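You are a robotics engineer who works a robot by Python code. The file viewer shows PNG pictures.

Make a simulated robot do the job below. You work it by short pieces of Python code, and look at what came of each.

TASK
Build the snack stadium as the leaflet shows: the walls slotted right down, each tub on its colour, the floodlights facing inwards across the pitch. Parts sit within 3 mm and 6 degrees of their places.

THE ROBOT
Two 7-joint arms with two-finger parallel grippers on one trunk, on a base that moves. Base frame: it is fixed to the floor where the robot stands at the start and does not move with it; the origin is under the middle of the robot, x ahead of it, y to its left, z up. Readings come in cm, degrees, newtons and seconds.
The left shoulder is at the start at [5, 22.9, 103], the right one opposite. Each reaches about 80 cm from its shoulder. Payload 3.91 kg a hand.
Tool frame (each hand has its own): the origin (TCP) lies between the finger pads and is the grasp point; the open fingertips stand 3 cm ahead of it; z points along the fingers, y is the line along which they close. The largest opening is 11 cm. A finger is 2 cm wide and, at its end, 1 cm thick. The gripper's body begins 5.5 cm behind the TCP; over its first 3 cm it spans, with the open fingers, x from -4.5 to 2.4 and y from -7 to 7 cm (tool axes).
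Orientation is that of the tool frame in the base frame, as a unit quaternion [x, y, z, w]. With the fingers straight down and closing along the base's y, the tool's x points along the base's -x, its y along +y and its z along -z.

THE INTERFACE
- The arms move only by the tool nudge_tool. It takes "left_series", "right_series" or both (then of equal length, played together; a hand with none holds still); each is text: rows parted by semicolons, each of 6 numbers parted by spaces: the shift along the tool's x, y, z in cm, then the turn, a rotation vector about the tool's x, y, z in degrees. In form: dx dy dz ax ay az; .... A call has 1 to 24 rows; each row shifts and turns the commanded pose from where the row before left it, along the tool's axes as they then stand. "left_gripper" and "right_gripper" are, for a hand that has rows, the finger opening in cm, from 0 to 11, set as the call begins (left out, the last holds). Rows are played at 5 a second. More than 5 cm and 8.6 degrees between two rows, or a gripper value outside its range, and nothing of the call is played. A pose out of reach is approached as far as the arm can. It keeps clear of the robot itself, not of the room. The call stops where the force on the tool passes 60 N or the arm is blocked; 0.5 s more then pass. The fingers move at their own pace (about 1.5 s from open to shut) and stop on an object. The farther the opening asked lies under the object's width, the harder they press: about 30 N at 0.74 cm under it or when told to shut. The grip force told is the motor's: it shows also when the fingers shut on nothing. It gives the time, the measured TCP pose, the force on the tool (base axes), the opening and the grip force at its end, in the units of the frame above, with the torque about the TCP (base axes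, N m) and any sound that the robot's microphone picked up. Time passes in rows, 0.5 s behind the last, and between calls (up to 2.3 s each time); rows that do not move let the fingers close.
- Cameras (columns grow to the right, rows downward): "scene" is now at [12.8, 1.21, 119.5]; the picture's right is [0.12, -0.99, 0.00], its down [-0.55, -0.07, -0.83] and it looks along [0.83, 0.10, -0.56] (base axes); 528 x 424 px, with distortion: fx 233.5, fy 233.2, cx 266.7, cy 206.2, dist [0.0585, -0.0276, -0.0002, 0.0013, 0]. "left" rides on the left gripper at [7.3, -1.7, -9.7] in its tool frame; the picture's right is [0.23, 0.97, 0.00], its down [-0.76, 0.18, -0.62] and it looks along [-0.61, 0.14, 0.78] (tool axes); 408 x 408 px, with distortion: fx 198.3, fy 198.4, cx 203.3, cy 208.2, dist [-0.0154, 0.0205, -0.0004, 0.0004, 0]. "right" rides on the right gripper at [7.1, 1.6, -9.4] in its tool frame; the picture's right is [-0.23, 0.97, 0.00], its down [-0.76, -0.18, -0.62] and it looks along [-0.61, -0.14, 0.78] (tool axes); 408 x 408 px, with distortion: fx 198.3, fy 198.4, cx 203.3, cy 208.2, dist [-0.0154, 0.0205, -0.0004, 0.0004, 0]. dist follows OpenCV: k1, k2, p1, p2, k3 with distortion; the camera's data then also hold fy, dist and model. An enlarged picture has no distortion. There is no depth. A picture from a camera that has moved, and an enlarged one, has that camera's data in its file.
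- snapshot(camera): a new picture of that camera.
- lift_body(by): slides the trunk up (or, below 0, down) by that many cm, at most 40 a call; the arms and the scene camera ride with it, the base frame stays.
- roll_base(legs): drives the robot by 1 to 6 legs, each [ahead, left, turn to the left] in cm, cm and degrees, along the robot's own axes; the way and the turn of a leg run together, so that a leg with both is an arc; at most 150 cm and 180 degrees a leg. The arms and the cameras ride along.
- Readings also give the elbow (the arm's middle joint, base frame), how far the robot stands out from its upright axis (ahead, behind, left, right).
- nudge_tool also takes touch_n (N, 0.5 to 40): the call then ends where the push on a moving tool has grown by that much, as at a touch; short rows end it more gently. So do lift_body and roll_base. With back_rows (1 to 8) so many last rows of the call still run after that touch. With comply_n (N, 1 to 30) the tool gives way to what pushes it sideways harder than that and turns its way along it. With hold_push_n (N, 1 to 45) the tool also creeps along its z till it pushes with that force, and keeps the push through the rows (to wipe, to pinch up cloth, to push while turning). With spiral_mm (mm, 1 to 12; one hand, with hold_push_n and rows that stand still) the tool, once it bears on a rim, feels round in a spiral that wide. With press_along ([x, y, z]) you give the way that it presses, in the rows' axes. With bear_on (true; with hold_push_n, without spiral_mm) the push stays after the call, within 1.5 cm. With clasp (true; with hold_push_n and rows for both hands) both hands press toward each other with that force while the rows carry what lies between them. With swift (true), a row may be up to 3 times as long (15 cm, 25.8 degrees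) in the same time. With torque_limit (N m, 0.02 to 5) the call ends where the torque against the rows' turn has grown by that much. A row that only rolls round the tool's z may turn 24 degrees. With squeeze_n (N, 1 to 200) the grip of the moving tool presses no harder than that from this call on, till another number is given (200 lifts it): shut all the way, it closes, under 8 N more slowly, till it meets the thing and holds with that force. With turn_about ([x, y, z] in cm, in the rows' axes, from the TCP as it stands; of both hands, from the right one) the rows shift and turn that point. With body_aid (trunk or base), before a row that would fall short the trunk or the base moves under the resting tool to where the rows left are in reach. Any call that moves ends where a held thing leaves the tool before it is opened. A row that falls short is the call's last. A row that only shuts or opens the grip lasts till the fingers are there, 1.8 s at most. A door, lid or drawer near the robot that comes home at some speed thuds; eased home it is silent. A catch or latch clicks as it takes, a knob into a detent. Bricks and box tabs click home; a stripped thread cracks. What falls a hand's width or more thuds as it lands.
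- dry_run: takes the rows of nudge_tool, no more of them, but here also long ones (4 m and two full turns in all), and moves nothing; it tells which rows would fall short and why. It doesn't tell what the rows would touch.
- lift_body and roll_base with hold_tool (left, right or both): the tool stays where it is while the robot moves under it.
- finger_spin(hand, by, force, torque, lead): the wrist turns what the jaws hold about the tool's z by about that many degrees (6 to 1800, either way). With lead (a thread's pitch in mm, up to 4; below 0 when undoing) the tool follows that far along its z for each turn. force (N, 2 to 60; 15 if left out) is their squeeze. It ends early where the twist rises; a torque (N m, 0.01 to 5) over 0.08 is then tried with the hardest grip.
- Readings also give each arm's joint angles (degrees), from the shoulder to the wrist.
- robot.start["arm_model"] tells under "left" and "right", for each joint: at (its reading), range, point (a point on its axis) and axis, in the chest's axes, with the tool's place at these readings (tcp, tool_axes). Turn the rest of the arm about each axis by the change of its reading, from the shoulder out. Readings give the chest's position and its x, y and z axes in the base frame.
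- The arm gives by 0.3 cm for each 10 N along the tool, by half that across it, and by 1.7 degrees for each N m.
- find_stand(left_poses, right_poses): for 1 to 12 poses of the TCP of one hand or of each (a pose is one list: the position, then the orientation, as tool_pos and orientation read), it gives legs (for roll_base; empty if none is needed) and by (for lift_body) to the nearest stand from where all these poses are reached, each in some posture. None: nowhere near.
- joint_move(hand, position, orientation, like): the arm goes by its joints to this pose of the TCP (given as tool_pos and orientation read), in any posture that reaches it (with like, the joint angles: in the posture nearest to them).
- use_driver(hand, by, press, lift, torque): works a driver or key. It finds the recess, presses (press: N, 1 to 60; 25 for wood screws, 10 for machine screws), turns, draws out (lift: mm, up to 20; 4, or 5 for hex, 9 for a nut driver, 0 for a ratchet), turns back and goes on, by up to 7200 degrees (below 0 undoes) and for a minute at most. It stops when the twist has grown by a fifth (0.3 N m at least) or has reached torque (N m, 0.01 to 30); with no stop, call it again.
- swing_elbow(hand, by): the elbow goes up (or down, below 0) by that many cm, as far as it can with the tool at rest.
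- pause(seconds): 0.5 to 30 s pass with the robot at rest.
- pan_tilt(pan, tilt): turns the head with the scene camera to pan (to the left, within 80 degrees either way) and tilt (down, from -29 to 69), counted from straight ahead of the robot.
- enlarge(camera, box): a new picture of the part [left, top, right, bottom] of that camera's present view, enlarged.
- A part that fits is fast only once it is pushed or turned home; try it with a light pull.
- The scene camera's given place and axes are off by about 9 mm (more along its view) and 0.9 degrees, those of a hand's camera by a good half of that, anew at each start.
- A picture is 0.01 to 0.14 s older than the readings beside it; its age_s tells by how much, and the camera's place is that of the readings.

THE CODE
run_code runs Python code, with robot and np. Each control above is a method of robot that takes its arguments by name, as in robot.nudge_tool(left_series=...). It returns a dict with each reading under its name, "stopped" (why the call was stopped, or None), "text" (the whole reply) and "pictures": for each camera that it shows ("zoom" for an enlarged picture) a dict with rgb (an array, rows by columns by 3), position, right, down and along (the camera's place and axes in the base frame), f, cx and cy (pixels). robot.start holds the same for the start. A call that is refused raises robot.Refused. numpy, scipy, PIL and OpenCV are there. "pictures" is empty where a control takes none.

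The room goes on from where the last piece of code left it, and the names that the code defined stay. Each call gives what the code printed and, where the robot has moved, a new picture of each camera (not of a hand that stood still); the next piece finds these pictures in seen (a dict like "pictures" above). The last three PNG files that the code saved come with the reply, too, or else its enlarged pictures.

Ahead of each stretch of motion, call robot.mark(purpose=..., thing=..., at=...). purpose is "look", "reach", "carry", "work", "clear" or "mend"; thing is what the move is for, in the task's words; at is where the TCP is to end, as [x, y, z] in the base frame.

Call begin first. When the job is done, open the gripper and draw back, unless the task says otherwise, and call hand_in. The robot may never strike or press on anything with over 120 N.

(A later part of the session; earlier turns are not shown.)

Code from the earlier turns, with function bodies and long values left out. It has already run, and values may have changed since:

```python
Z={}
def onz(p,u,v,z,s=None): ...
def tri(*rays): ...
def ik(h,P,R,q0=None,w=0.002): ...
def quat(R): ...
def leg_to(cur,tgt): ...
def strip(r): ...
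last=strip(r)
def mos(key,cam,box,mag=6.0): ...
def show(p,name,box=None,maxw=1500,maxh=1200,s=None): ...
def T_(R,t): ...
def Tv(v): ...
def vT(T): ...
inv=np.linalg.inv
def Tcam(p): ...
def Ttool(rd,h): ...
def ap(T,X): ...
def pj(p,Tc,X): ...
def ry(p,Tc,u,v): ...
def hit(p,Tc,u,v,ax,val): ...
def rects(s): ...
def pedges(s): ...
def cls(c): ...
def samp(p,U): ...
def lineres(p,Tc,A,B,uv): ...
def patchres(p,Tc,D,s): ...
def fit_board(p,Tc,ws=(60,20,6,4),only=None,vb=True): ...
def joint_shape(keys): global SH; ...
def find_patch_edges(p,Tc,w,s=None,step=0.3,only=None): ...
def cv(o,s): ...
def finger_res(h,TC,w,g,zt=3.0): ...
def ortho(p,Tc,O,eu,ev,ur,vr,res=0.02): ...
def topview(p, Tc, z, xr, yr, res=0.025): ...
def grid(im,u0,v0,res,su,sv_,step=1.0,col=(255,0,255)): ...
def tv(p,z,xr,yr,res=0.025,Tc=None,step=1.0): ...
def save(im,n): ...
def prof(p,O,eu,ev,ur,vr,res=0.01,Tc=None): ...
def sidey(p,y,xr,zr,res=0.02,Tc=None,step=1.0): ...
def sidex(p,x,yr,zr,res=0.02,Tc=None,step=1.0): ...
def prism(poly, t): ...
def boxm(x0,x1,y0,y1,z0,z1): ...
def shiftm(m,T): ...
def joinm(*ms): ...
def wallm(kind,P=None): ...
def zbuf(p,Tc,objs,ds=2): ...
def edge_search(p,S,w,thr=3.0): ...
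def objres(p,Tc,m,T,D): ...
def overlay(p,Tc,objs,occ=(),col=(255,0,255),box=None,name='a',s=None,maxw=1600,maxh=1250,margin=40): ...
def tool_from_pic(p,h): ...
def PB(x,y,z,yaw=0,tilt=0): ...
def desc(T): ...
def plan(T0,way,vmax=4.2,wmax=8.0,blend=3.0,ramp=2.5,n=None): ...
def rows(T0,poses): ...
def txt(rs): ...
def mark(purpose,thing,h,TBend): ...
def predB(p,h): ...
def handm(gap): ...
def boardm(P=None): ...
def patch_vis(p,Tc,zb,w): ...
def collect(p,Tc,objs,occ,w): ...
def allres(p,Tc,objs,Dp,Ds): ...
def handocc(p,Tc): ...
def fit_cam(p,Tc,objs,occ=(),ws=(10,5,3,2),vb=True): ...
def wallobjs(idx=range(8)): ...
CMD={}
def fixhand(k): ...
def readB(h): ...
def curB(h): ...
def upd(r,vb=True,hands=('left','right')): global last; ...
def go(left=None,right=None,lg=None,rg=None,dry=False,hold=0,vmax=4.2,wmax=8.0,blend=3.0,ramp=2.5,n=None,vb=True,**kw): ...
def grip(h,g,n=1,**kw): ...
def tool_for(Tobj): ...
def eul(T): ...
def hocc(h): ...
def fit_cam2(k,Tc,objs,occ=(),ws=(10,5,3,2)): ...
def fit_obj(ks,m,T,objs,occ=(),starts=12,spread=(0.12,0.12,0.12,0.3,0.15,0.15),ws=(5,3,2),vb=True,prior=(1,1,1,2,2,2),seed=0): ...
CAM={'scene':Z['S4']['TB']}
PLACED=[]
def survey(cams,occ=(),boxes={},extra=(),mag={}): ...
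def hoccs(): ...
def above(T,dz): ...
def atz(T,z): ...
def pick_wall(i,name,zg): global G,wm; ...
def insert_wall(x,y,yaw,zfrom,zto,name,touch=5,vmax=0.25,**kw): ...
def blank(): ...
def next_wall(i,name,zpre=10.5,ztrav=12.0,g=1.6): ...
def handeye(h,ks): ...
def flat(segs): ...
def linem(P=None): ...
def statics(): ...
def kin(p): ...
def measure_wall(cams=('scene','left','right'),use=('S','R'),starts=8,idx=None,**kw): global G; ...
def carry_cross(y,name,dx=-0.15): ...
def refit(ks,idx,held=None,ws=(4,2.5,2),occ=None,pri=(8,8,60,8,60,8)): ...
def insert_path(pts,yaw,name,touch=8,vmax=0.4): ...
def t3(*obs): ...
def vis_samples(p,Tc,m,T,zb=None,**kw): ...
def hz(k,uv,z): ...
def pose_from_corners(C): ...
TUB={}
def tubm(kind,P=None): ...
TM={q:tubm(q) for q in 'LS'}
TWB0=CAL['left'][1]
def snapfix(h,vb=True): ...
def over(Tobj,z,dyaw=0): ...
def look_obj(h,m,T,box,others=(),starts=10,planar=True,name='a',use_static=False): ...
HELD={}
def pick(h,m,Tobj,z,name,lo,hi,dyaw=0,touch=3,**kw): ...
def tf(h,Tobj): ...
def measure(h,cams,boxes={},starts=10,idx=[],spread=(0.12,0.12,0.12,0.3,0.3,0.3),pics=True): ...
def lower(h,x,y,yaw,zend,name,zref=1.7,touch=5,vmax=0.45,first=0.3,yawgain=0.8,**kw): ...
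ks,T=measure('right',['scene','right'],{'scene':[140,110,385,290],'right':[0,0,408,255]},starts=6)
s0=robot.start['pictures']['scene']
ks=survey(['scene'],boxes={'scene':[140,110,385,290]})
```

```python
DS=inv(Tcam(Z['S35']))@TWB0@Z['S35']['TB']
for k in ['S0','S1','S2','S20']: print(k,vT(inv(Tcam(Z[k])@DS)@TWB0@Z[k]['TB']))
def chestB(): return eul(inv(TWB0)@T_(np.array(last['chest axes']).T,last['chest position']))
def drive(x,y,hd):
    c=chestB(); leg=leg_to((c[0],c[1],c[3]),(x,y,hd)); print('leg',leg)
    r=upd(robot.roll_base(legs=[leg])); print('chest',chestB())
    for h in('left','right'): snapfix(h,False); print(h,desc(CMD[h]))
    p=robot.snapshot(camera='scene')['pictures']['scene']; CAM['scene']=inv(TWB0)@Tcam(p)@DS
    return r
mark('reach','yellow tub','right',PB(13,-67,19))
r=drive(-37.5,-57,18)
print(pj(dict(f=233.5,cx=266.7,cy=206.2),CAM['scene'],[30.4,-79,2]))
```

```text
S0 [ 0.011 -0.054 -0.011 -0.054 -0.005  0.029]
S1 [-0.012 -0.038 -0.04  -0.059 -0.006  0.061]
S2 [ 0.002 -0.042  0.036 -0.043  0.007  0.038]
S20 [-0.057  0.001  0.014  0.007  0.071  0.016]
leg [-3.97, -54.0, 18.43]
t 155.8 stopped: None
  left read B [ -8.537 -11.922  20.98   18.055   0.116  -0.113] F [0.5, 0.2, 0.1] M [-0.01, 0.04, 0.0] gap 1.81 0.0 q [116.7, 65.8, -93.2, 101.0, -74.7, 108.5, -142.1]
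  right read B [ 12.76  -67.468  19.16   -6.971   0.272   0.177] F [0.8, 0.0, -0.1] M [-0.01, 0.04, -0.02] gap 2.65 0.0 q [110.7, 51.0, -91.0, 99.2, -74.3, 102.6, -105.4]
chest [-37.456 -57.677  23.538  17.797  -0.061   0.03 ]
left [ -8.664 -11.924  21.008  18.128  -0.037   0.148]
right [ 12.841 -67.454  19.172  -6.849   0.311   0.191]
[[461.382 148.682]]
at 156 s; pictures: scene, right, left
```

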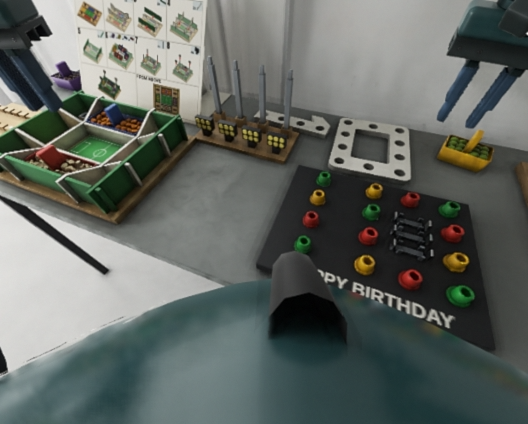

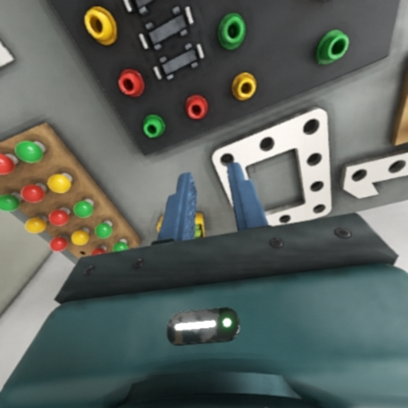

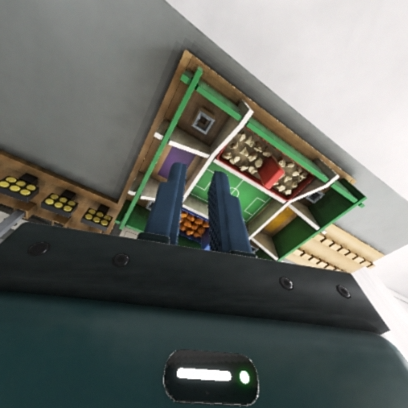

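```python
mos('S36','scene',[0,45,320,230]); print('pred',eul(CAM['scene'])); fit_cam2('S36',CAM['scene'],statics(),hoccs()[:1] and [hocc('left')]); CAM['scene']=Z['S36']['TB']
mos('S36y','scene',[422,115,510,185]); Z['S36y']['TB']=CAM['scene']
TUB['yellow']=Tv([30.4,-79,-1.45,0,0,-10.9])
Z['Ry']['rd']=Z['R3']['rd']
T=fit_obj(['S36y'],TM['S'],TUB['yellow'],[],starts=40,spread=(0.4,0.4,0,0,0,2),prior=(1,1,300,300,300,0.3),ws=(8,5,3,2))
overlay(Z['S36y'],CAM['scene'],[(TM['S'],T)],name='a',maxw=900); show(Z['S36'],'b',(1080,20,1850,720),s=1.8)
TUB['yellow']=T
```

```text
pred [ -27.044  -53.556   36.309  -68.263    0.222 -141.682]
S36 cam n 0 5233 med 0.37 shift(B) [-0.016 -0.048  0.082] rot(B) [-0.005  0.069 -0.008]
   ['S36y'] 1167 [1167.] [ 30.167 -79.261  -1.26  -14.351   0.     -0.   ]
   ['S36y'] 1104 [1104.] [ 30.472 -79.393  -1.449 -13.99    0.     -0.   ]
   ['S36y'] 1102 [1102.] [ 30.465 -79.39   -1.449 -14.117   0.     -0.   ]
a origin 72 51 scale 2.2843
b origin 1080 20 scale 1.8
at 156 s; pictures: a.png, b.png
```

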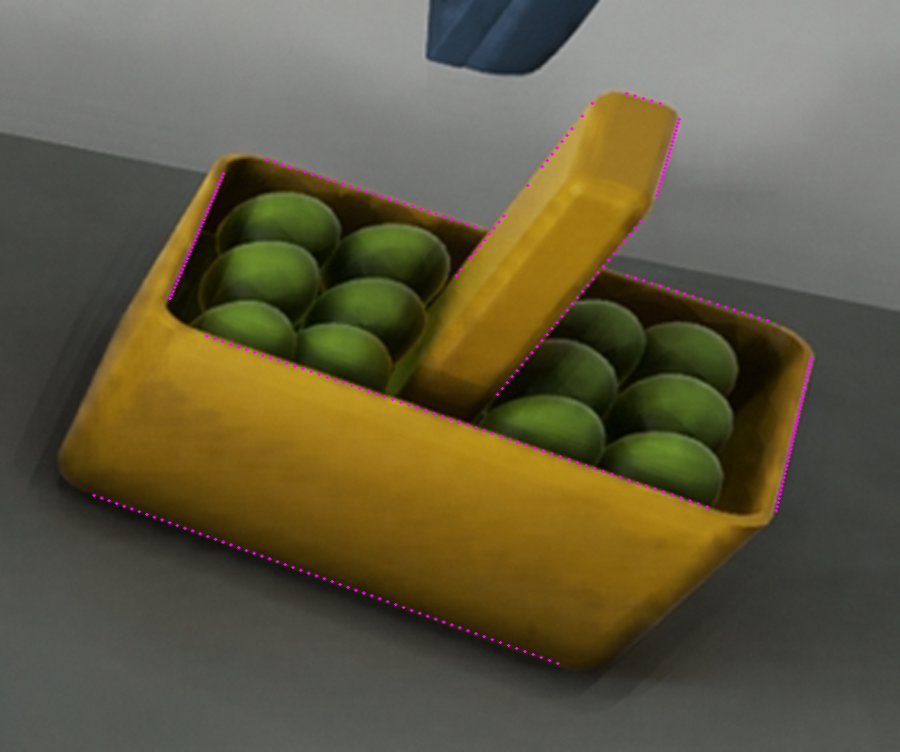

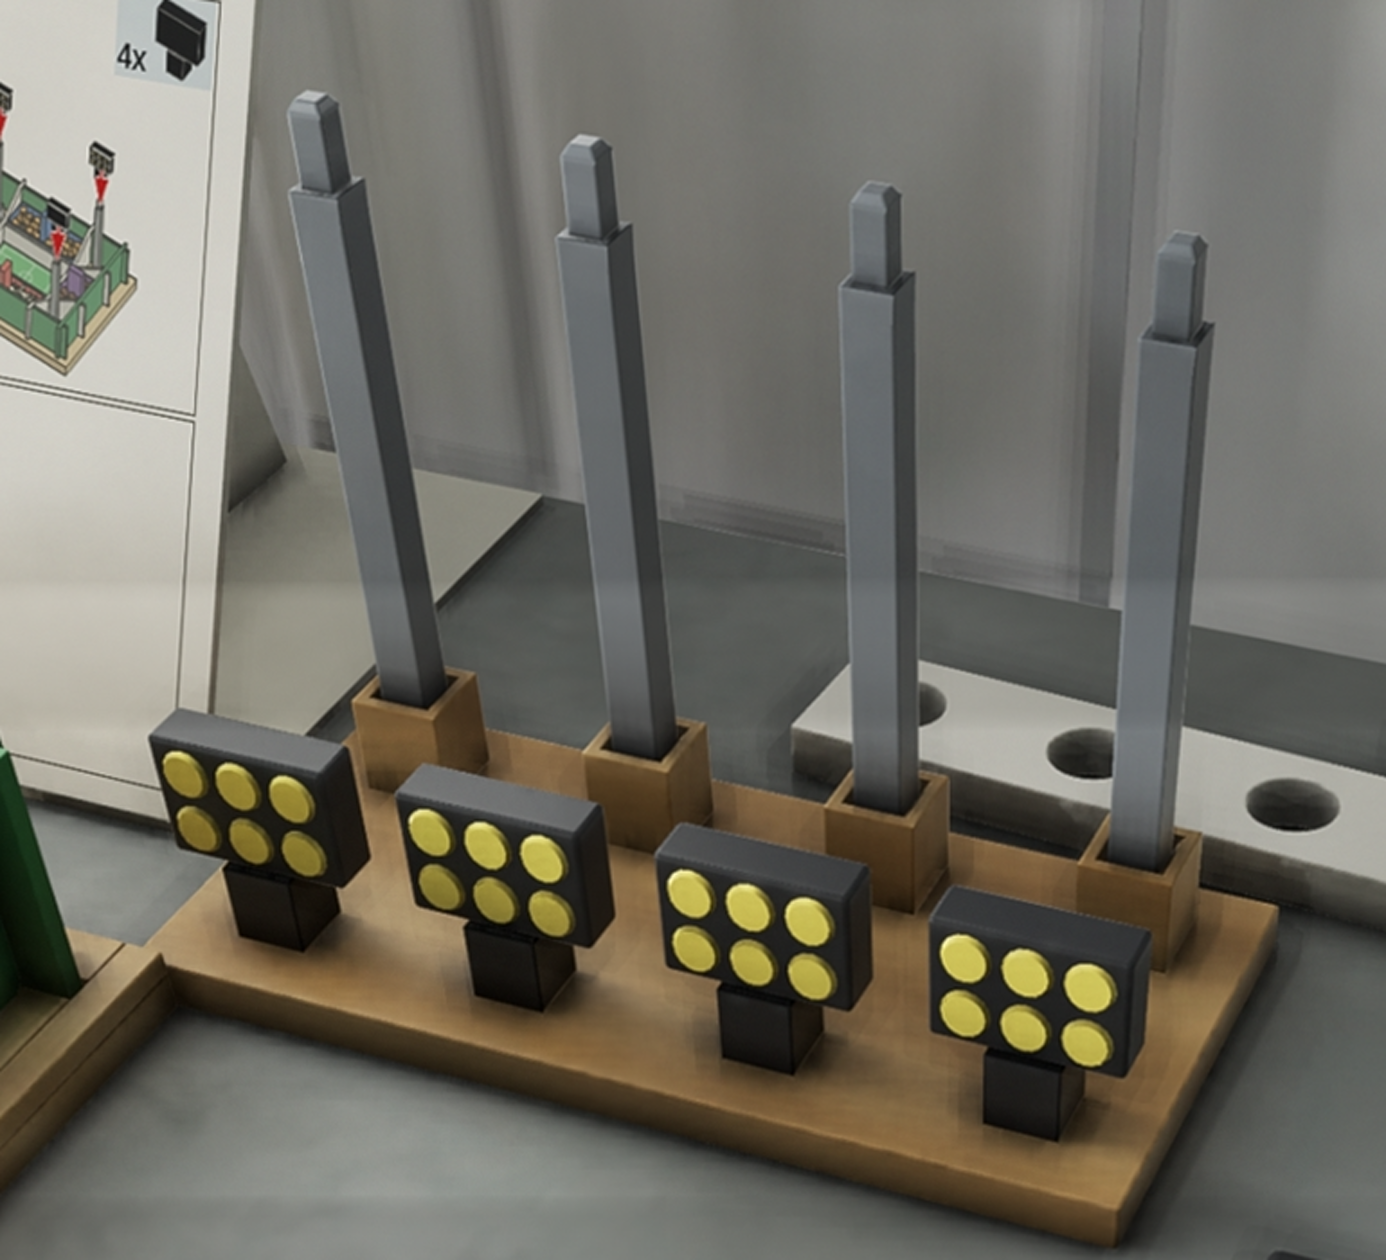

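```python
TUB['yellow']=Tv([30.4,-79.35,-1.45,0,0,-14.1])
tg=over(TUB['yellow'],9.6)
r=go(right=[atz(tg,12.5),tg,atz(tg,5.7),atz(tg,16)],dry=True)
if 'every row' in r['text']:
    mark('reach','yellow tub','right',tg)
    r=go(right=[atz(tg,12.5),tg],blend=[2.5])
    T1,k=look_obj('right',TM['S'],TUB['yellow'],[110,60,310,250],starts=12)
```

```text
12 rows; every row is in reach
t 158.0 stopped: None
  right read B [ 30.284 -79.538   9.45  -14.032  -0.141  -0.08 ] F [0.1, 0.2, -0.3] M [0.0, -0.02, 0.0] gap 2.65 0.1 q [97.3, 45.4, -94.5, 53.6, -86.5, 93.6, -140.1]
right kin [ 30.3   -79.42    9.608 -13.862  -0.259   0.058]
   ['R36'] 1965 [1965.] [ 30.49  -79.296  -1.263 -14.801   0.      0.   ]
   ['R36'] 1965 [1965.] [ 30.49  -79.296  -1.263 -14.801   0.      0.   ]
was [ 30.4  -79.35  -1.45 -14.1    0.     0.  ]
a origin 262 259 scale 1.4388
at 158 s; pictures: scene, right, a.png
```

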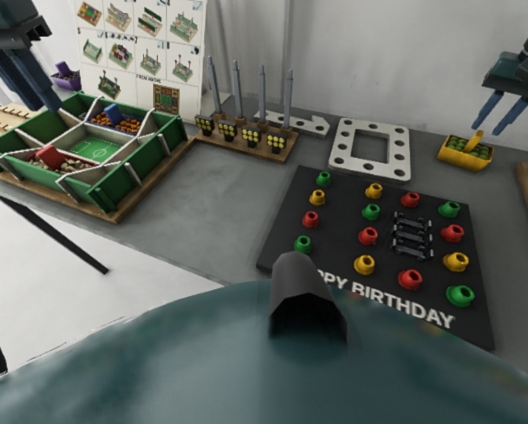

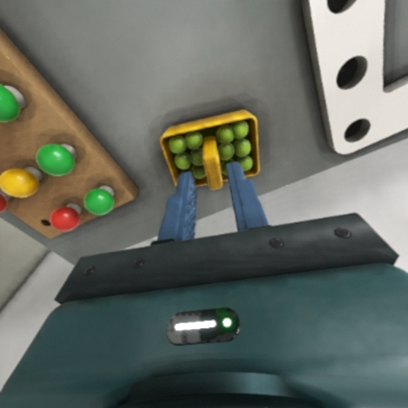

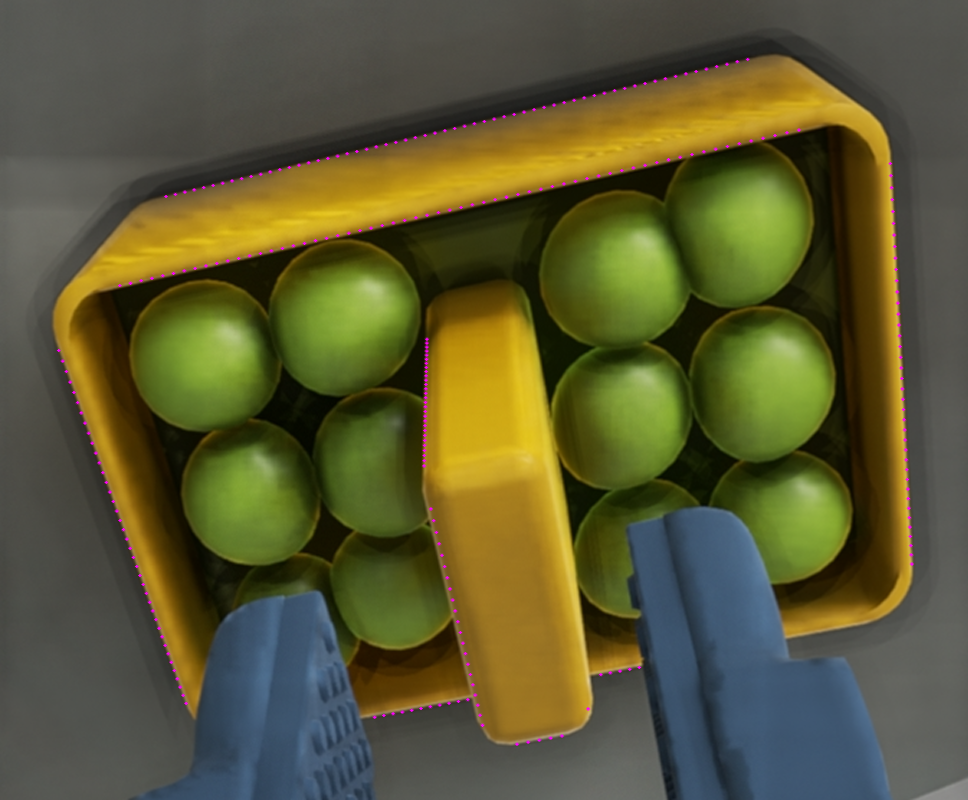

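```python
TUB['yellow']=Tv([30.47,-79.3,-1.45,0,0,-14.7])
A=cv((0,0),1.6644); B=cv((1080,20),1.8)
def t2(a,b): return tri(ry(Z['S35m'],Z['S35m']['TB'],*A(*a)),ry(Z['S36'],Z['S36']['TB'],*B(*b)))
for n,a,b in [('top1',(396,129),(312,94)),('top2',(710,135),(588,138)),('top3',(1027,142),(879,184)),('top4',(1340,148),(1186,234)),
              ('sh1 FL',(350,229),(290,194)),('sh1 FR',(406,230),(337,203)),('sh3 FL',(971,242),(839,287)),('sh3 FR',(1027,243),(893,296)),
              ('sock1 FL',(190,721),(353,708)),('sock1 FR',(283,726),(431,723)),('sock4 FL',(985,748),(1078,862)),('sock4 FR',(1078,750),(1161,884)),('sock4 bot',(1022,832),(1160,970)),
              ('head4 TL',(1088,820),(930,915)),('head4 TR',(1299,828),(1134,963)),('head4 BR',(1232,938),(1126,1077)),('head4 backTR',(1277,794),(1150,928)),
              ('neck4 BL',(1041,1005),(984,1119)),('neck4 BR',(1117,1008),(1059,1139)),('neck1 BR',(294,979),(302,950)),('neck2 BR',(564,988),(542,1010)),('neck3 BR',(840,998),(794,1073)),('lamp4',(1243,859),(1089,988)),('lamp4b',(1077,907),(961,1013))]:
    print(n,*t2(a,b))
blank()
```

```text
top1 [ 23.604 -19.378  15.291] [0.01, 0.01]
top2 [ 23.691 -25.792  15.269] [0.01, 0.01]
top3 [ 23.75  -32.207  15.253] [0.02, 0.02]
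top4 [ 23.934 -38.566  15.182] [0.01, 0.01]
sh1 FL [ 22.942 -18.834  13.544] [0.02, 0.02]
sh1 FR [ 22.927 -19.996  13.545] [0.03, 0.03]
sh3 FL [ 22.94  -31.632  13.576] [0.01, 0.01]
sh3 FR [ 22.985 -32.796  13.562] [0.01, 0.01]
sock1 FL [ 22.43  -18.274   1.906] [0.12, 0.12]
sock1 FR [ 22.347 -20.53    1.968] [0.07, 0.07]
sock4 FL [ 22.379 -37.487   2.032] [0.0, 0.0]
sock4 FR [ 22.19  -39.577   2.129] [0.04, 0.04]
sock4 bot [ 22.46  -39.636  -0.401] [0.01, 0.01]
head4 TL [ 15.993 -36.349   4.442] [0.01, 0.01]
head4 TR [ 16.008 -40.887   4.41 ] [0.01, 0.01]
head4 BR [ 15.767 -40.953   1.654] [0.03, 0.03]
head4 backTR [ 17.157 -40.842   4.49 ] [0.0, 0.0]
neck4 BL [ 15.707 -37.736  -0.384] [0.03, 0.03]
neck4 BR [ 15.74  -39.513  -0.431] [0.02, 0.02]
neck1 BR [ 15.55  -20.332  -0.302] [0.01, 0.01]
neck2 BR [ 15.66  -26.69   -0.377] [0.01, 0.01]
neck3 BR [ 15.686 -33.106  -0.394] [0.02, 0.02]
lamp4 [ 15.794 -40.01    3.711] [0.01, 0.01]
lamp4b [ 15.765 -37.152   2.319] [0.0, 0.0]
at 158 s; pictures: a.png
```

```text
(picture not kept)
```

```python
def chk(h,TB,F=(-37,0.5,23.4),q0=None):
    P=TB[:3,3]-np.array(F); q0=last[h+'_joint angles'] if q0 is None else q0
    q,e=ik(h,P,TB[:3,:3],q0); return q.round(0),round(e,2)
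for n,h,T in [('purple pick','left',PB(24.8,36.8,5.7,-1.5)),('purple lift','left',PB(24.8,36.8,10,-1.5)),('purple place','left',PB(0,-11.5,14,90)),('purple place','left',PB(0,-11.5,7.3,90)),
   ('yellow','right',PB(0,11.5,16,-90)),('yellow','right',PB(0,11.5,7.3,-90)),
   ('mast4','right',PB(23.55,-38.6,11.5,0,30)),('mast1','right',PB(23.55,-19.4,19,0,30)),('mFL','right',PB(8.5,11.5,19,0,30)),('mNL','right',PB(-8.5,11.5,19,0,30)),('mNL','right',PB(-8.5,11.5,12,0,30)),('mNR','right',PB(-8.5,-11.5,19,0,30)),
   ('mNL90','right',PB(-8.5,11.5,19,-90,30)),('mNR90','right',PB(-8.5,-11.5,19,-90,30)),
   ('head4','right',PB(16.55,-38.6,5)),('hFL','right',PB(8.5,11.5,23)),('hFR','right',PB(8.5,-11.5,23)),('hNL','right',PB(-8.5,11.5,23,180)),('hNR','right',PB(-8.5,-11.5,23,180))]:
    q0=list(last[h+'_joint angles'])
    if h=='right' and abs(desc(T)[3])>60: q0[6]=0 if abs(desc(T)[3])<120 else 90
    if h=='left' and abs(desc(T)[3])>60: q0[6]=0
    print(n,*chk(h,T,q0=q0))
```

```text
purple pick [  91.   36.  -90.   47.  -90.   91. -170.] 0.8
purple lift [  95.   36.  -89.   46.  -90.   95. -170.] 0.97
purple place [106.  -5. -89.  83. -75.  92.  -1.] 0.0
purple place [ 98.  -5. -93.  86. -81.  87.   1.] 0.0
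yellow [104.  -4. -84.  84. -76.  96.  -1.] 0.0
yellow [ 95.  -3. -90.  88. -85.  90.   1.] 0.0
mast4 [  97.   59.  -91.   81.  -99.   67. -156.] 0.0
mast1 [ 105.   38.  -90.   85. -101.   80. -132.] 0.0
mFL [ 110.   -4.  -88.   86. -101.   92.  -91.] 0.0
mNL [118.  -9. -83. 109. -89.  98. -62.] 0.0
mNL [ 104.  -11.  -87.  113. -102.  101.  -57.] 0.0
mNR [107.  35. -69. 142. -84. 107. -73.] 1.88
mNL90 [121. -21. -93.  76. -56. 113.   5.] 0.41
mNR90 [120.  21. -92. 121. -58. 113.   8.] 0.0
head4 [  94.   55.  -95.   74.  -87.   89. -161.] 0.0
hFL [ 112.  -10.  -85.   55.  -73.  103. -112.] 0.0
hFR [ 112.   30.  -87.   90.  -70.  104. -117.] 0.0
hNL [115.  -5. -77.  92. -65.  99. 102.] 0.0
hNR [115.  40. -76. 125. -56. 102.  91.] 0.0
at 158 s; pictures: none, as the robot has not moved
```

```python
F=(-39,3,23.4)
for n,h,T in [('purple pick','left',PB(24.4,36.8,5.7,-1.5,15)),('purple lift','left',PB(24.4,36.8,14,-1.5,15)),('purple place','left',PB(0,-11.9,14.5,90,15)),('purple place','left',PB(0,-11.9,7.3,90,15)),
   ('yellow','right',PB(0,11.5,16,-90)),('yellow','right',PB(0,11.5,7.3,-90)),
   ('mast4','right',PB(23.3,-38.6,12,0,15)),('mast4','right',PB(23.3,-38.6,19,0,15)),('mast1','right',PB(23.55,-19.4,19,0,30)),('mFL','right',PB(8.5,11.5,19,0,30)),('mFR','right',PB(8.5,-11.5,12,0,30)),('mNL','right',PB(-8.5,11.5,20,0,15)),('mNL','right',PB(-8.5,11.5,12,0,15)),('mNR','right',PB(-8.5,-11.5,20,0,15)),('mNR','right',PB(-8.5,-11.5,12,0,15)),
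   ('head4','right',PB(16.55,-38.6,5)),('hFL','right',PB(8.5,11.5,23)),('hFR','right',PB(8.5,-11.5,23)),('hNL','right',PB(-8.5,11.5,23,180)),('hNR','right',PB(-8.5,-11.5,23,180))]:
    q0=list(last[h+'_joint angles'])
    if h=='right' and abs(desc(T)[3])>60: q0[6]=0 if abs(desc(T)[3])<120 else 90
    if h=='left' and abs(desc(T)[3])>60: q0[6]=0
    print(n,*chk(h,T,F,q0=q0))
```

```text
purple pick [  95.   41.  -98.   61.  -89.   73. -162.] 0.0
purple lift [ 103.   40.  -97.   58.  -87.   82. -164.] 0.0
purple place [106. -21. -90.  59. -77. 107. -10.] 0.42
purple place [ 94. -21. -90.  62. -88. 105.  -8.] 0.2
yellow [104.   0. -85.  85. -76.  97.  -4.] 0.0
yellow [ 95.   1. -90.  89. -85.  90.  -2.] 0.0
mast4 [  99.   47.  -93.   56.  -90.   82. -170.] 0.46
mast4 [ 106.   45.  -91.   54.  -90.   89. -170.] 1.22
mast1 [ 104.   38.  -90.   79. -100.   78. -138.] 0.0
mFL [ 109.    1.  -88.   87. -101.   91.  -94.] 0.0
mFR [  98.   44.  -89.  119. -111.   85. -104.] 0.0
mNL [118.  -0. -84. 105. -76.  92. -74.] 0.0
mNL [105.  -2. -88. 110. -89.  92. -68.] 0.0
mNR [119.  47. -82. 136. -71.  95. -90.] 0.0
mNR [103.  47. -84. 142. -87.  94. -85.] 0.31
head4 [  93.   52.  -95.   64.  -87.   89. -168.] 0.0
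hFL [ 111.   -7.  -85.   55.  -74.  103. -115.] 0.0
hFR [ 112.   32.  -87.   87.  -72.  105. -123.] 0.0
hNL [114.  -0. -78.  94. -65.  99.  99.] 0.0
hNR [114.  44. -77. 123. -58. 104.  85.] 0.0
at 158 s; pictures: none, as the robot has not moved
```

```python
F=(-38.3,1,23.4)
for n,h,T in [('purple pick','left',PB(24.4,36.8,5.7,-1.5,13)),('purple lift','left',PB(24.4,36.8,12,-1.5,13)),('purple place','left',PB(0,-11.9,14.5,90,13)),('purple place','left',PB(0,-11.9,7.3,90,13)),
   ('mast4','right',PB(23.3,-38.6,19,0,25)),('mast3','right',PB(23.3,-32.2,19,0,12)),('mFL','right',PB(8.5,11.5,19,0,25)),('mNL','right',PB(-8.5,11.5,20,0,12)),('mNR','right',PB(-8.5,-11.5,12,0,12)),
   ('head4','right',PB(16.55,-38.6,5)),('hFL','right',PB(8.5,11.5,23)),('hNL','right',PB(-8.5,11.5,23,180))]:
    q0=list(last[h+'_joint angles'])
    if h=='right' and abs(desc(T)[3])>60: q0[6]=0 if abs(desc(T)[3])<120 else 90
    if h=='left' and abs(desc(T)[3])>60: q0[6]=0
    print(n,*chk(h,T,F,q0=q0))
c=chestB(); TRob=Tv([c[0],c[1],0,0,0,c[3]])
if pick('right',TM['S'],TUB['yellow'],5.7,'yellow tub',0.8,1.3):
    tg=TRob@PB(38.3,9.5,16.5,-90); print(desc(tg))
    way=[atz(CMD['right'],13),tg]
    r=go(right=way,blend=[3.0],ramp=3.5,vmax=4.0,dry=True)
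    if 'every row' in r['text']:
        mark('carry','yellow tub','right',tg); r=go(right=way,blend=[3.0],ramp=3.5,vmax=4.0)
```

```text
purple pick [  95.   43.  -98.   59.  -88.   75. -165.] 0.0
purple lift [ 101.   42.  -97.   57.  -86.   82. -166.] 0.0
purple place [108. -16. -92.  67. -73. 103.  -7.] 0.0
purple place [100. -16. -96.  70. -79.  98.  -5.] 0.0
mast4 [ 104.   52.  -89.   67.  -93.   80. -164.] 0.0
mast3 [ 106.   39.  -91.   57.  -88.   93. -162.] 0.0
mFL [109.  -3. -88.  80. -96.  91. -96.] 0.0
mNL [118.  -4. -84. 100. -73.  92. -75.] 0.0
mNR [106.  43. -87. 141. -84.  91. -82.] 0.0
head4 [  94.   52.  -95.   69.  -87.   89. -164.] 0.0
hFL [ 111.  -11.  -85.   52.  -74.  103. -115.] 0.0
hNL [114.  -4. -78.  91. -65.  99. 100.] 0.0
t 160.1 stopped: None
  right read B [ 30.502 -79.19    5.73  -15.009   0.346  -0.457] F [-0.6, 0.7, -0.3] M [-0.02, 0.0, 0.02] gap 2.65 0.0 q [93.3, 44.9, -94.8, 52.8, -86.8, 89.9, -139.2]
t 160.9 stopped: None
  right read B [ 30.49  -79.183   5.73  -15.119   0.299  -0.205] F [-0.6, 0.7, -0.3] M [0.03, -0.01, -0.01] gap 1.15 30.4 q [93.3, 44.9, -94.8, 52.9, -86.7, 89.9, -139.2]
right kin [ 30.492 -79.229   5.758 -14.808   0.294  -0.21 ] - expected [ 0.022  0.071  0.058 -0.108  0.294 -0.21 ]
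G [  -0.034   -0.048    7.208  179.893    0.294 -179.79 ]
[ -3.872 -36.954  16.5   -72.209   0.      0.   ]
19 rows; every row is in reach
t 163.2 stopped: stopped in row 10 (right hand): the held thing left the tool; the commanded pose is now the measured one
  right read B [ 19.62  -65.725  14.21  -33.741  -0.36    0.044] F [0.7, 0.1, 0.6] M [-0.05, -0.05, 0.01] gap 0.0 21.3 q [104.0, 43.8, -93.9, 84.4, -80.7, 96.8, -87.6]
  >> ['stopped in row 10 (right hand): the held thing left the tool; the commanded pose is now the measured one']
  !! pose from readings right 37.21
at 163 s; pictures: scene, right
```

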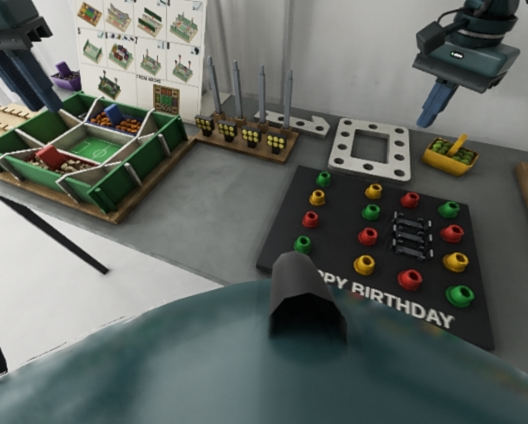

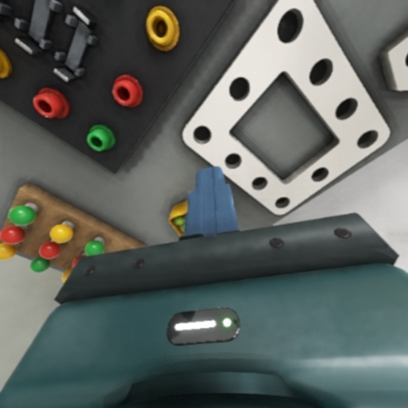

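```python
print(r['text'])
snapfix('right')
mos('S37y','scene',[400,105,528,215]); Z['S37y']['TB']=CAM['scene']
p=Z['S37y']; show(p,'b',s=1.7)
T=fit_obj(['S37y'],TM['S'],Tv([27.5,-76.3,-1.3,0,0,-24]),[],starts=80,spread=(0.8,0.8,0,0,0,4),prior=(.3,.3,300,300,300,0.1),ws=(10,6,3,2))
overlay(p,CAM['scene'],[(TM['S'],T)],name='a',maxw=900);
```

```text
time_s: 163.2
left_tool_pos: [63.32, 8.21, 100.53]
left_orientation: [-0.012, 1.0, -0.001, -0.001]
left_ft_force: [-0.1, 0.0, -0.6]
left_moment: [-0.04, -0.02, -0.03]
left_finger_gap: 1.81
left_grip_force: 0.0
left_joint angles: [116.6, 65.8, -93.3, 101.1, -74.7, 108.4, -142.1]
left_elbow: [39.52, 23.77, 109.7]
right_tool_pos: [74.59, -51.31, 93.77]
right_orientation: [0.428, 0.904, -0.001, 0.003]
right_ft_force: [0.7, 0.1, 0.6]
right_moment: [-0.05, -0.05, 0.01]
right_finger_gap: 0.0
right_grip_force: 21.3
right_joint angles: [104.0, 43.8, -93.9, 84.4, -80.7, 96.8, -87.6]
right_elbow: [51.08, -69.75, 108.94]
right joints allow a turn about the tool's z of: [260.0, -80.0]
trunk travel left (down, up): [-25.1, 25.2]
robot x, y, heading: [22.25, -27.32, 0.6]
stands out: [57.8, 29.5, 56.7, 49.3]
chest position: [22.12, -27.02, 103.37]
chest axes: [[0.9999, 0.0159, 0.0001], [-0.0159, 0.9999, -0.0006], [-0.0001, 0.0006, 1.0]]
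head pan, tilt: [3.9, 52.1]
stopped in row 10 (right hand): the held thing left the tool; the commanded pose is now the measured one
right kin [ 19.692 -65.668  14.328 -33.71   -0.285   0.138] - expected [0.073 0.057 0.118 0.031 0.075 0.094]
b origin 0 0 scale 1.7
   ['S37y'] 1120 [1120.] [ 28.828 -76.322  -2.136 -21.307   0.      0.   ]
   ['S37y'] 1064 [1064.] [ 27.307 -75.814  -1.166 -21.476   0.     -0.   ]
   ['S37y'] 997 [997.] [ 27.515 -75.889  -1.299 -21.522  -0.     -0.   ]
a origin 105 138 scale 2.2727
at 163 s; pictures: b.png, a.png
```

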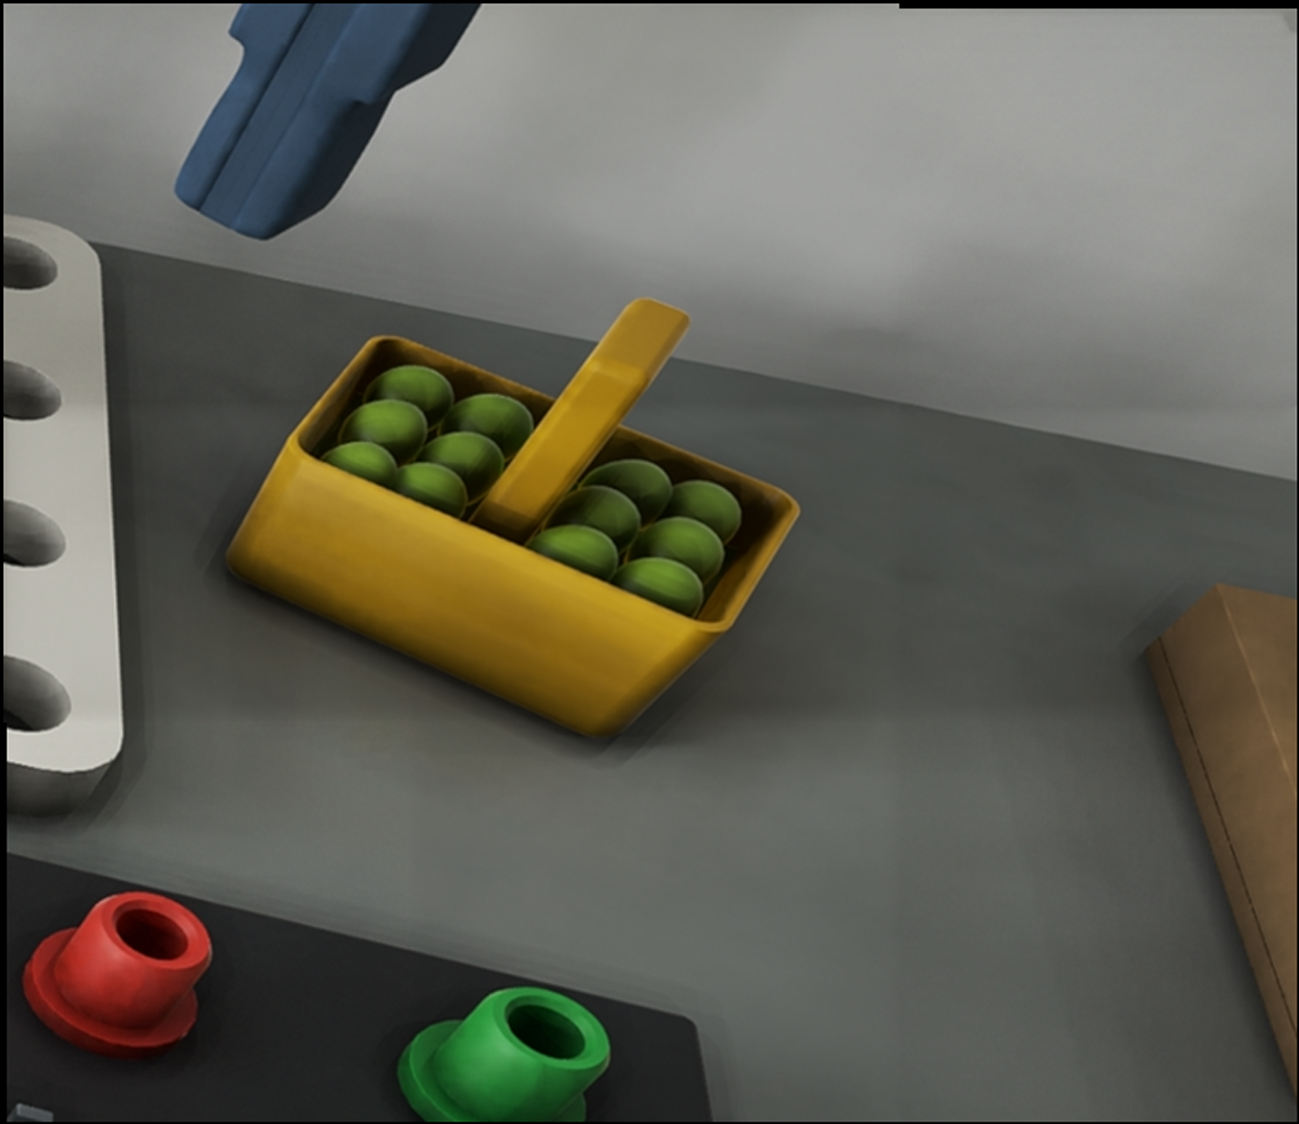

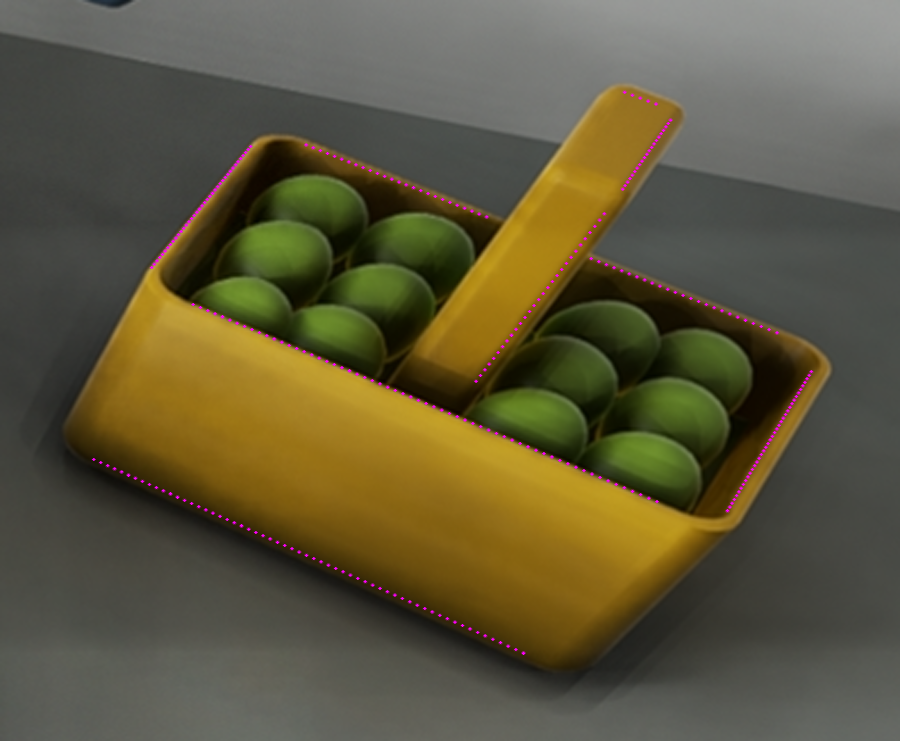

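```python
TUB['yellow']=Tv([27.5,-75.9,-1.3,0,0,-21.5])
tg=over(TUB['yellow'],9.7); mark('mend','yellow tub','right',tg)
r=go(right=[atz(tg,12.5),tg],blend=[2.0],rg=2.7)
T1,k=look_obj('right',TM['S'],TUB['yellow'],[110,60,310,250],starts=30)
```

```text
t 164.9 stopped: None
  right read B [ 27.41  -76.002   9.42  -21.498  -0.075  -0.216] F [0.0, -0.4, -0.2] M [0.01, 0.0, -0.01] gap 2.69 0.1 q [97.8, 47.8, -94.5, 65.8, -85.9, 93.5, -122.7]
right kin [ 27.493 -75.943   9.438 -21.358   0.009   0.042]
   ['R37'] 1307 [1307.] [ 27.262 -75.649  -1.36  -21.452  -0.      0.   ]
   ['R37'] 1307 [1307.] [ 27.262 -75.649  -1.36  -21.452  -0.      0.   ]
was [ 27.5 -75.9  -1.3 -21.5   0.    0. ]
a origin 252 229 scale 1.421
at 165 s; pictures: scene, right, a.png
```

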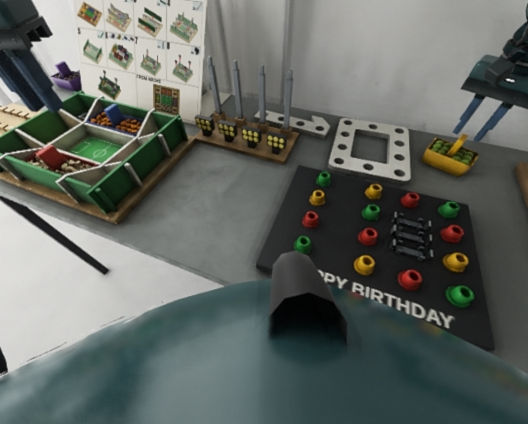

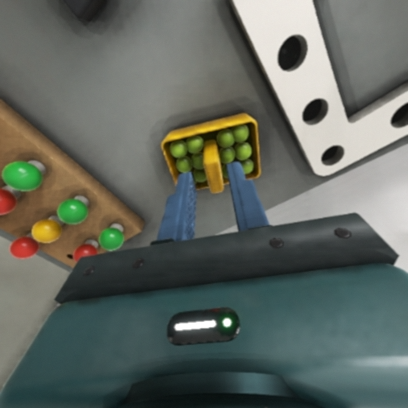

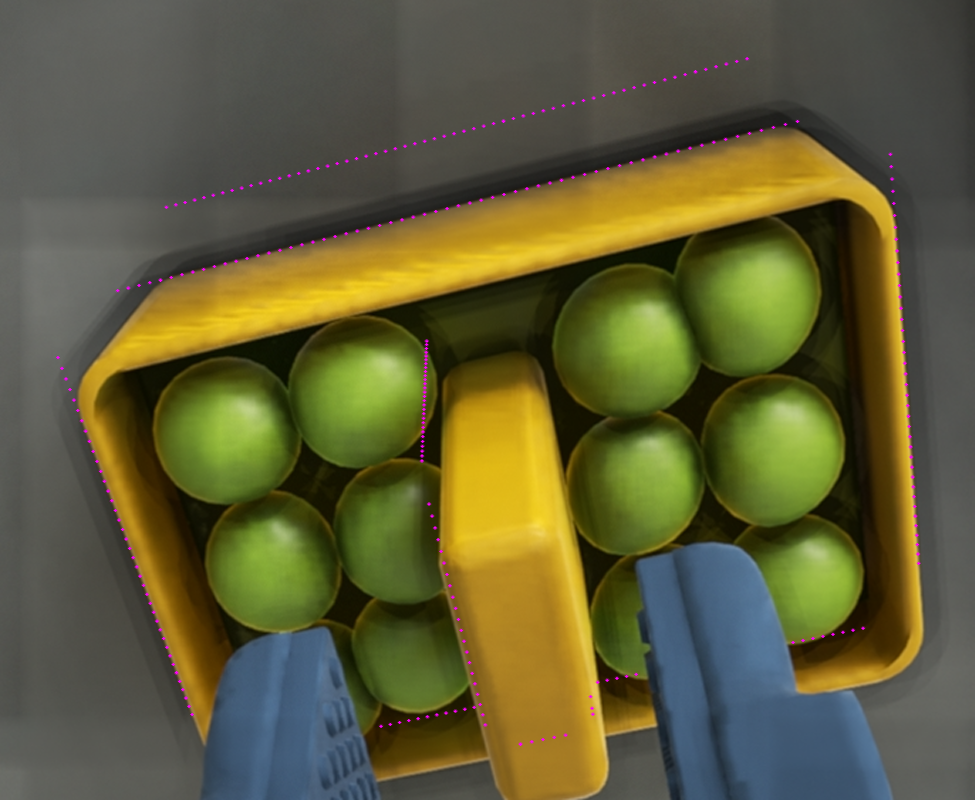

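```python
T1=fit_obj([k],TM['S'],T1@Tv([0.65,0,0,0,0,0]),[],starts=20,spread=(0.15,0.1,0.1,0,0,0.5),prior=(1,1,3,300,300,1))
p=Z[k]; overlay(p,p['TB'],[(TM['S'],T1)],handocc(p,p['TB']),maxw=800);
```

```text
['R37'] 1809 [1809.] [ 28.012 -75.948  -1.362 -21.419   0.      0.001]
   ['R37'] 1809 [1809.] [ 28.012 -75.948  -1.362 -21.419   0.      0.001]
   ['R37'] 1809 [1809.] [ 28.012 -75.948  -1.362 -21.419   0.      0.001]
a origin 270 281 scale 1.194
at 165 s; pictures: a.png
```

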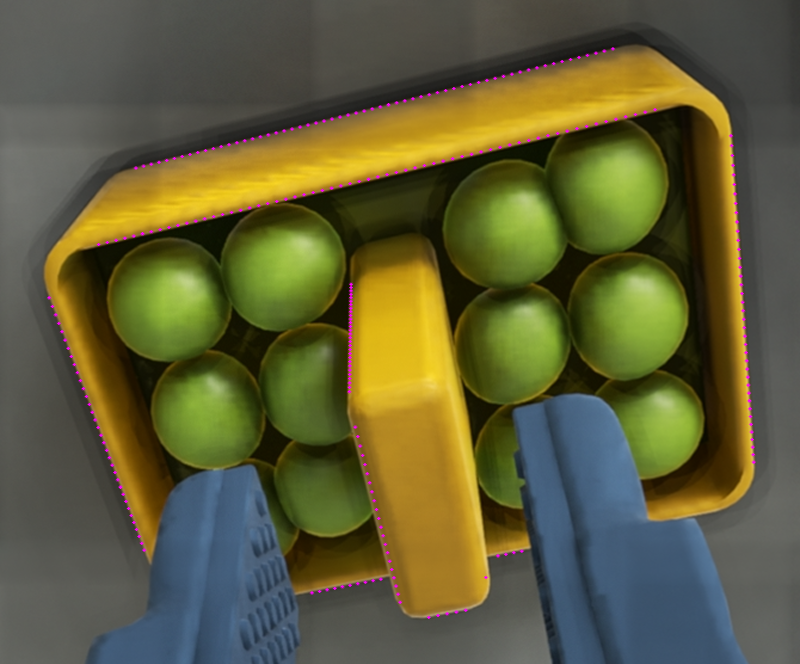

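```python
TUB['yellow']=T1
def pick(h,m,Tobj,z,name,lo,hi,dyaw=0,touch=3,purpose='reach',tg=None,**kw):
    tg=over(Tobj,z,dyaw) if tg is None else tg; mark(purpose,name,h,tg)
    r=go(**{h:[tg]},vmax=1.2,touch_n=touch)
    if r['stopped']: return False
    r=grip(h,0,**kw); snapfix(h); HELD[h]=[m,inv(CMD[h])@Tobj]; print('G',eul(HELD[h][1]))
    return lo<r[h+'_finger_gap']<hi
def inhand(h,box=[110,60,310,255],starts=10,name='a'):
    m,Gh=HELD[h]; T,k=look_obj(h,m,snapfix(h,False)@Gh,box,starts=starts,planar=False,name=name); G1=inv(CMD[h])@T; print('G now',eul(G1),'was',eul(Gh)); return G1
if pick('right',TM['S'],TUB['yellow'],5.35,'yellow tub',0.8,1.3,purpose='mend'):
    tg=above(CMD['right'],3.5); mark('carry','yellow tub','right',tg)
    r=go(right=[tg],vmax=1.2,hold=2)
    G1=inhand('right')
```

```text
t 167.1 stopped: None
  right read B [ 27.845 -75.922   5.45  -21.607   0.033  -0.254] F [0.8, -0.8, 0.7] M [0.02, 0.01, 0.01] gap 2.69 0.2 q [93.6, 47.2, -95.0, 64.6, -86.9, 89.1, -123.3]
t 167.9 stopped: None
  right read B [ 27.848 -75.931   5.44  -21.607  -0.038  -0.108] F [-1.5, -0.1, -0.3] M [0.0, -0.02, 0.01] gap 1.16 29.8 q [93.6, 47.2, -95.0, 64.6, -86.9, 89.1, -123.3]
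right kin [ 27.915 -75.869   5.453 -21.472  -0.031   0.026] - expected [-0.097  0.079  0.103 -0.054 -0.031  0.026]
G [ -0.115  -0.041   6.816 179.946  -0.032 179.975]
t 169.6 stopped: None
  right read B [ 27.876 -76.09    8.91  -21.607  -0.038  -0.108] F [0.7, -0.7, -1.1] M [-0.02, -0.04, -0.01] gap 1.16 30.1 q [96.8, 46.7, -94.0, 63.7, -86.4, 93.1, -123.6]
right kin [ 28.034 -75.991   8.922 -21.585  -0.071  -0.099]
   ['R38'] 2168 [2168.] [ 28.057 -76.004   2.012 -21.592   0.244   0.107]
   ['R38'] 2168 [2168.] [ 28.057 -76.004   2.012 -21.592   0.244   0.107]
was [ 28.129 -76.086   2.107 -21.531  -0.039  -0.123]
a origin 193 315 scale 1.1869
G now [  -0.018    0.008    6.91  -179.993   -0.315 -179.794] was [ -0.115  -0.041   6.816 179.946  -0.032 179.975]
at 170 s; pictures: scene, right, a.png
```

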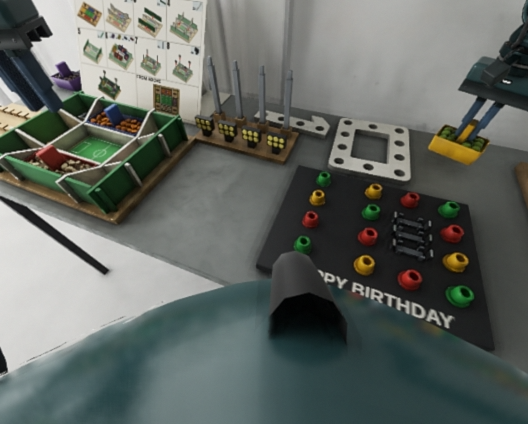

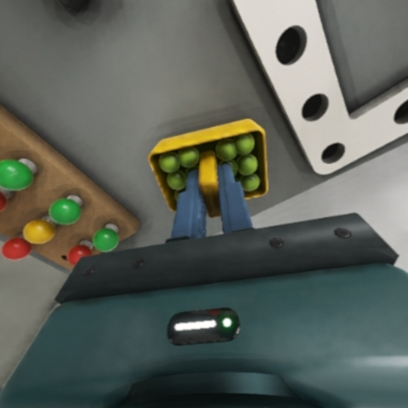

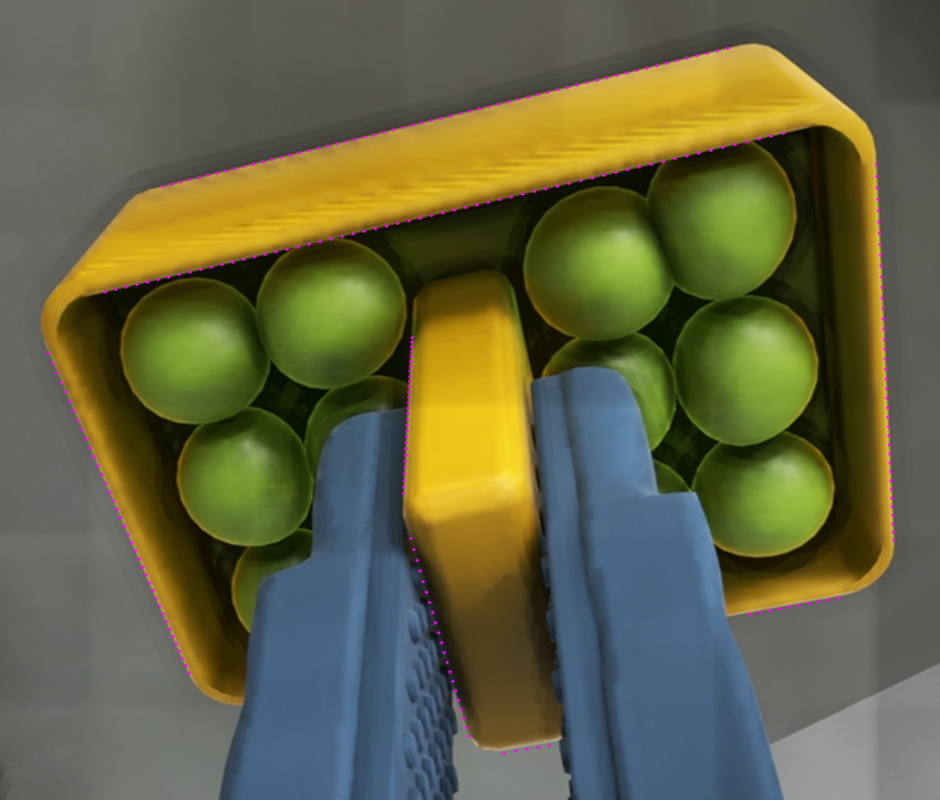

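```python
HELD['right'][1]=G1
tg=TRob@PB(38.3,9.5,16.2,-90); mid=CMD['right'].copy(); mid[:3,3]+=[-1.5,1.8,3.0]
mark('carry','yellow tub','right',tg); r=go(right=[mid,tg],blend=[2.0],ramp=4,vmax=3.3,wmax=6)
if not r['stopped']: G1=inhand('right',starts=6)
```

```text
t 173.9 stopped: None
  right read B [ -3.996 -36.976  16.27  -72.017  -0.076  -0.568] F [0.7, -0.2, -1.8] M [0.01, -0.01, -0.02] gap 1.16 30.2 q [109.4, -1.3, -90.2, 84.0, -70.2, 91.4, -4.6]
right kin [ -4.032 -36.863  16.278 -71.892   0.031  -0.278]
   ['R39'] 2205 [2205.] [ -4.058 -36.886   9.365 -71.914   0.359  -0.131]
   ['R39'] 1574 [1574.] [ -3.907 -36.862   9.278 -71.842   0.436   0.171]
was [ -4.052 -36.885   9.368 -71.9     0.346  -0.072]
a origin 193 315 scale 1.1869
G now [  -0.018    0.001    6.912 -179.98    -0.327 -179.854] was [  -0.018    0.008    6.91  -179.993   -0.315 -179.794]
at 174 s; pictures: scene, right, a.png
```

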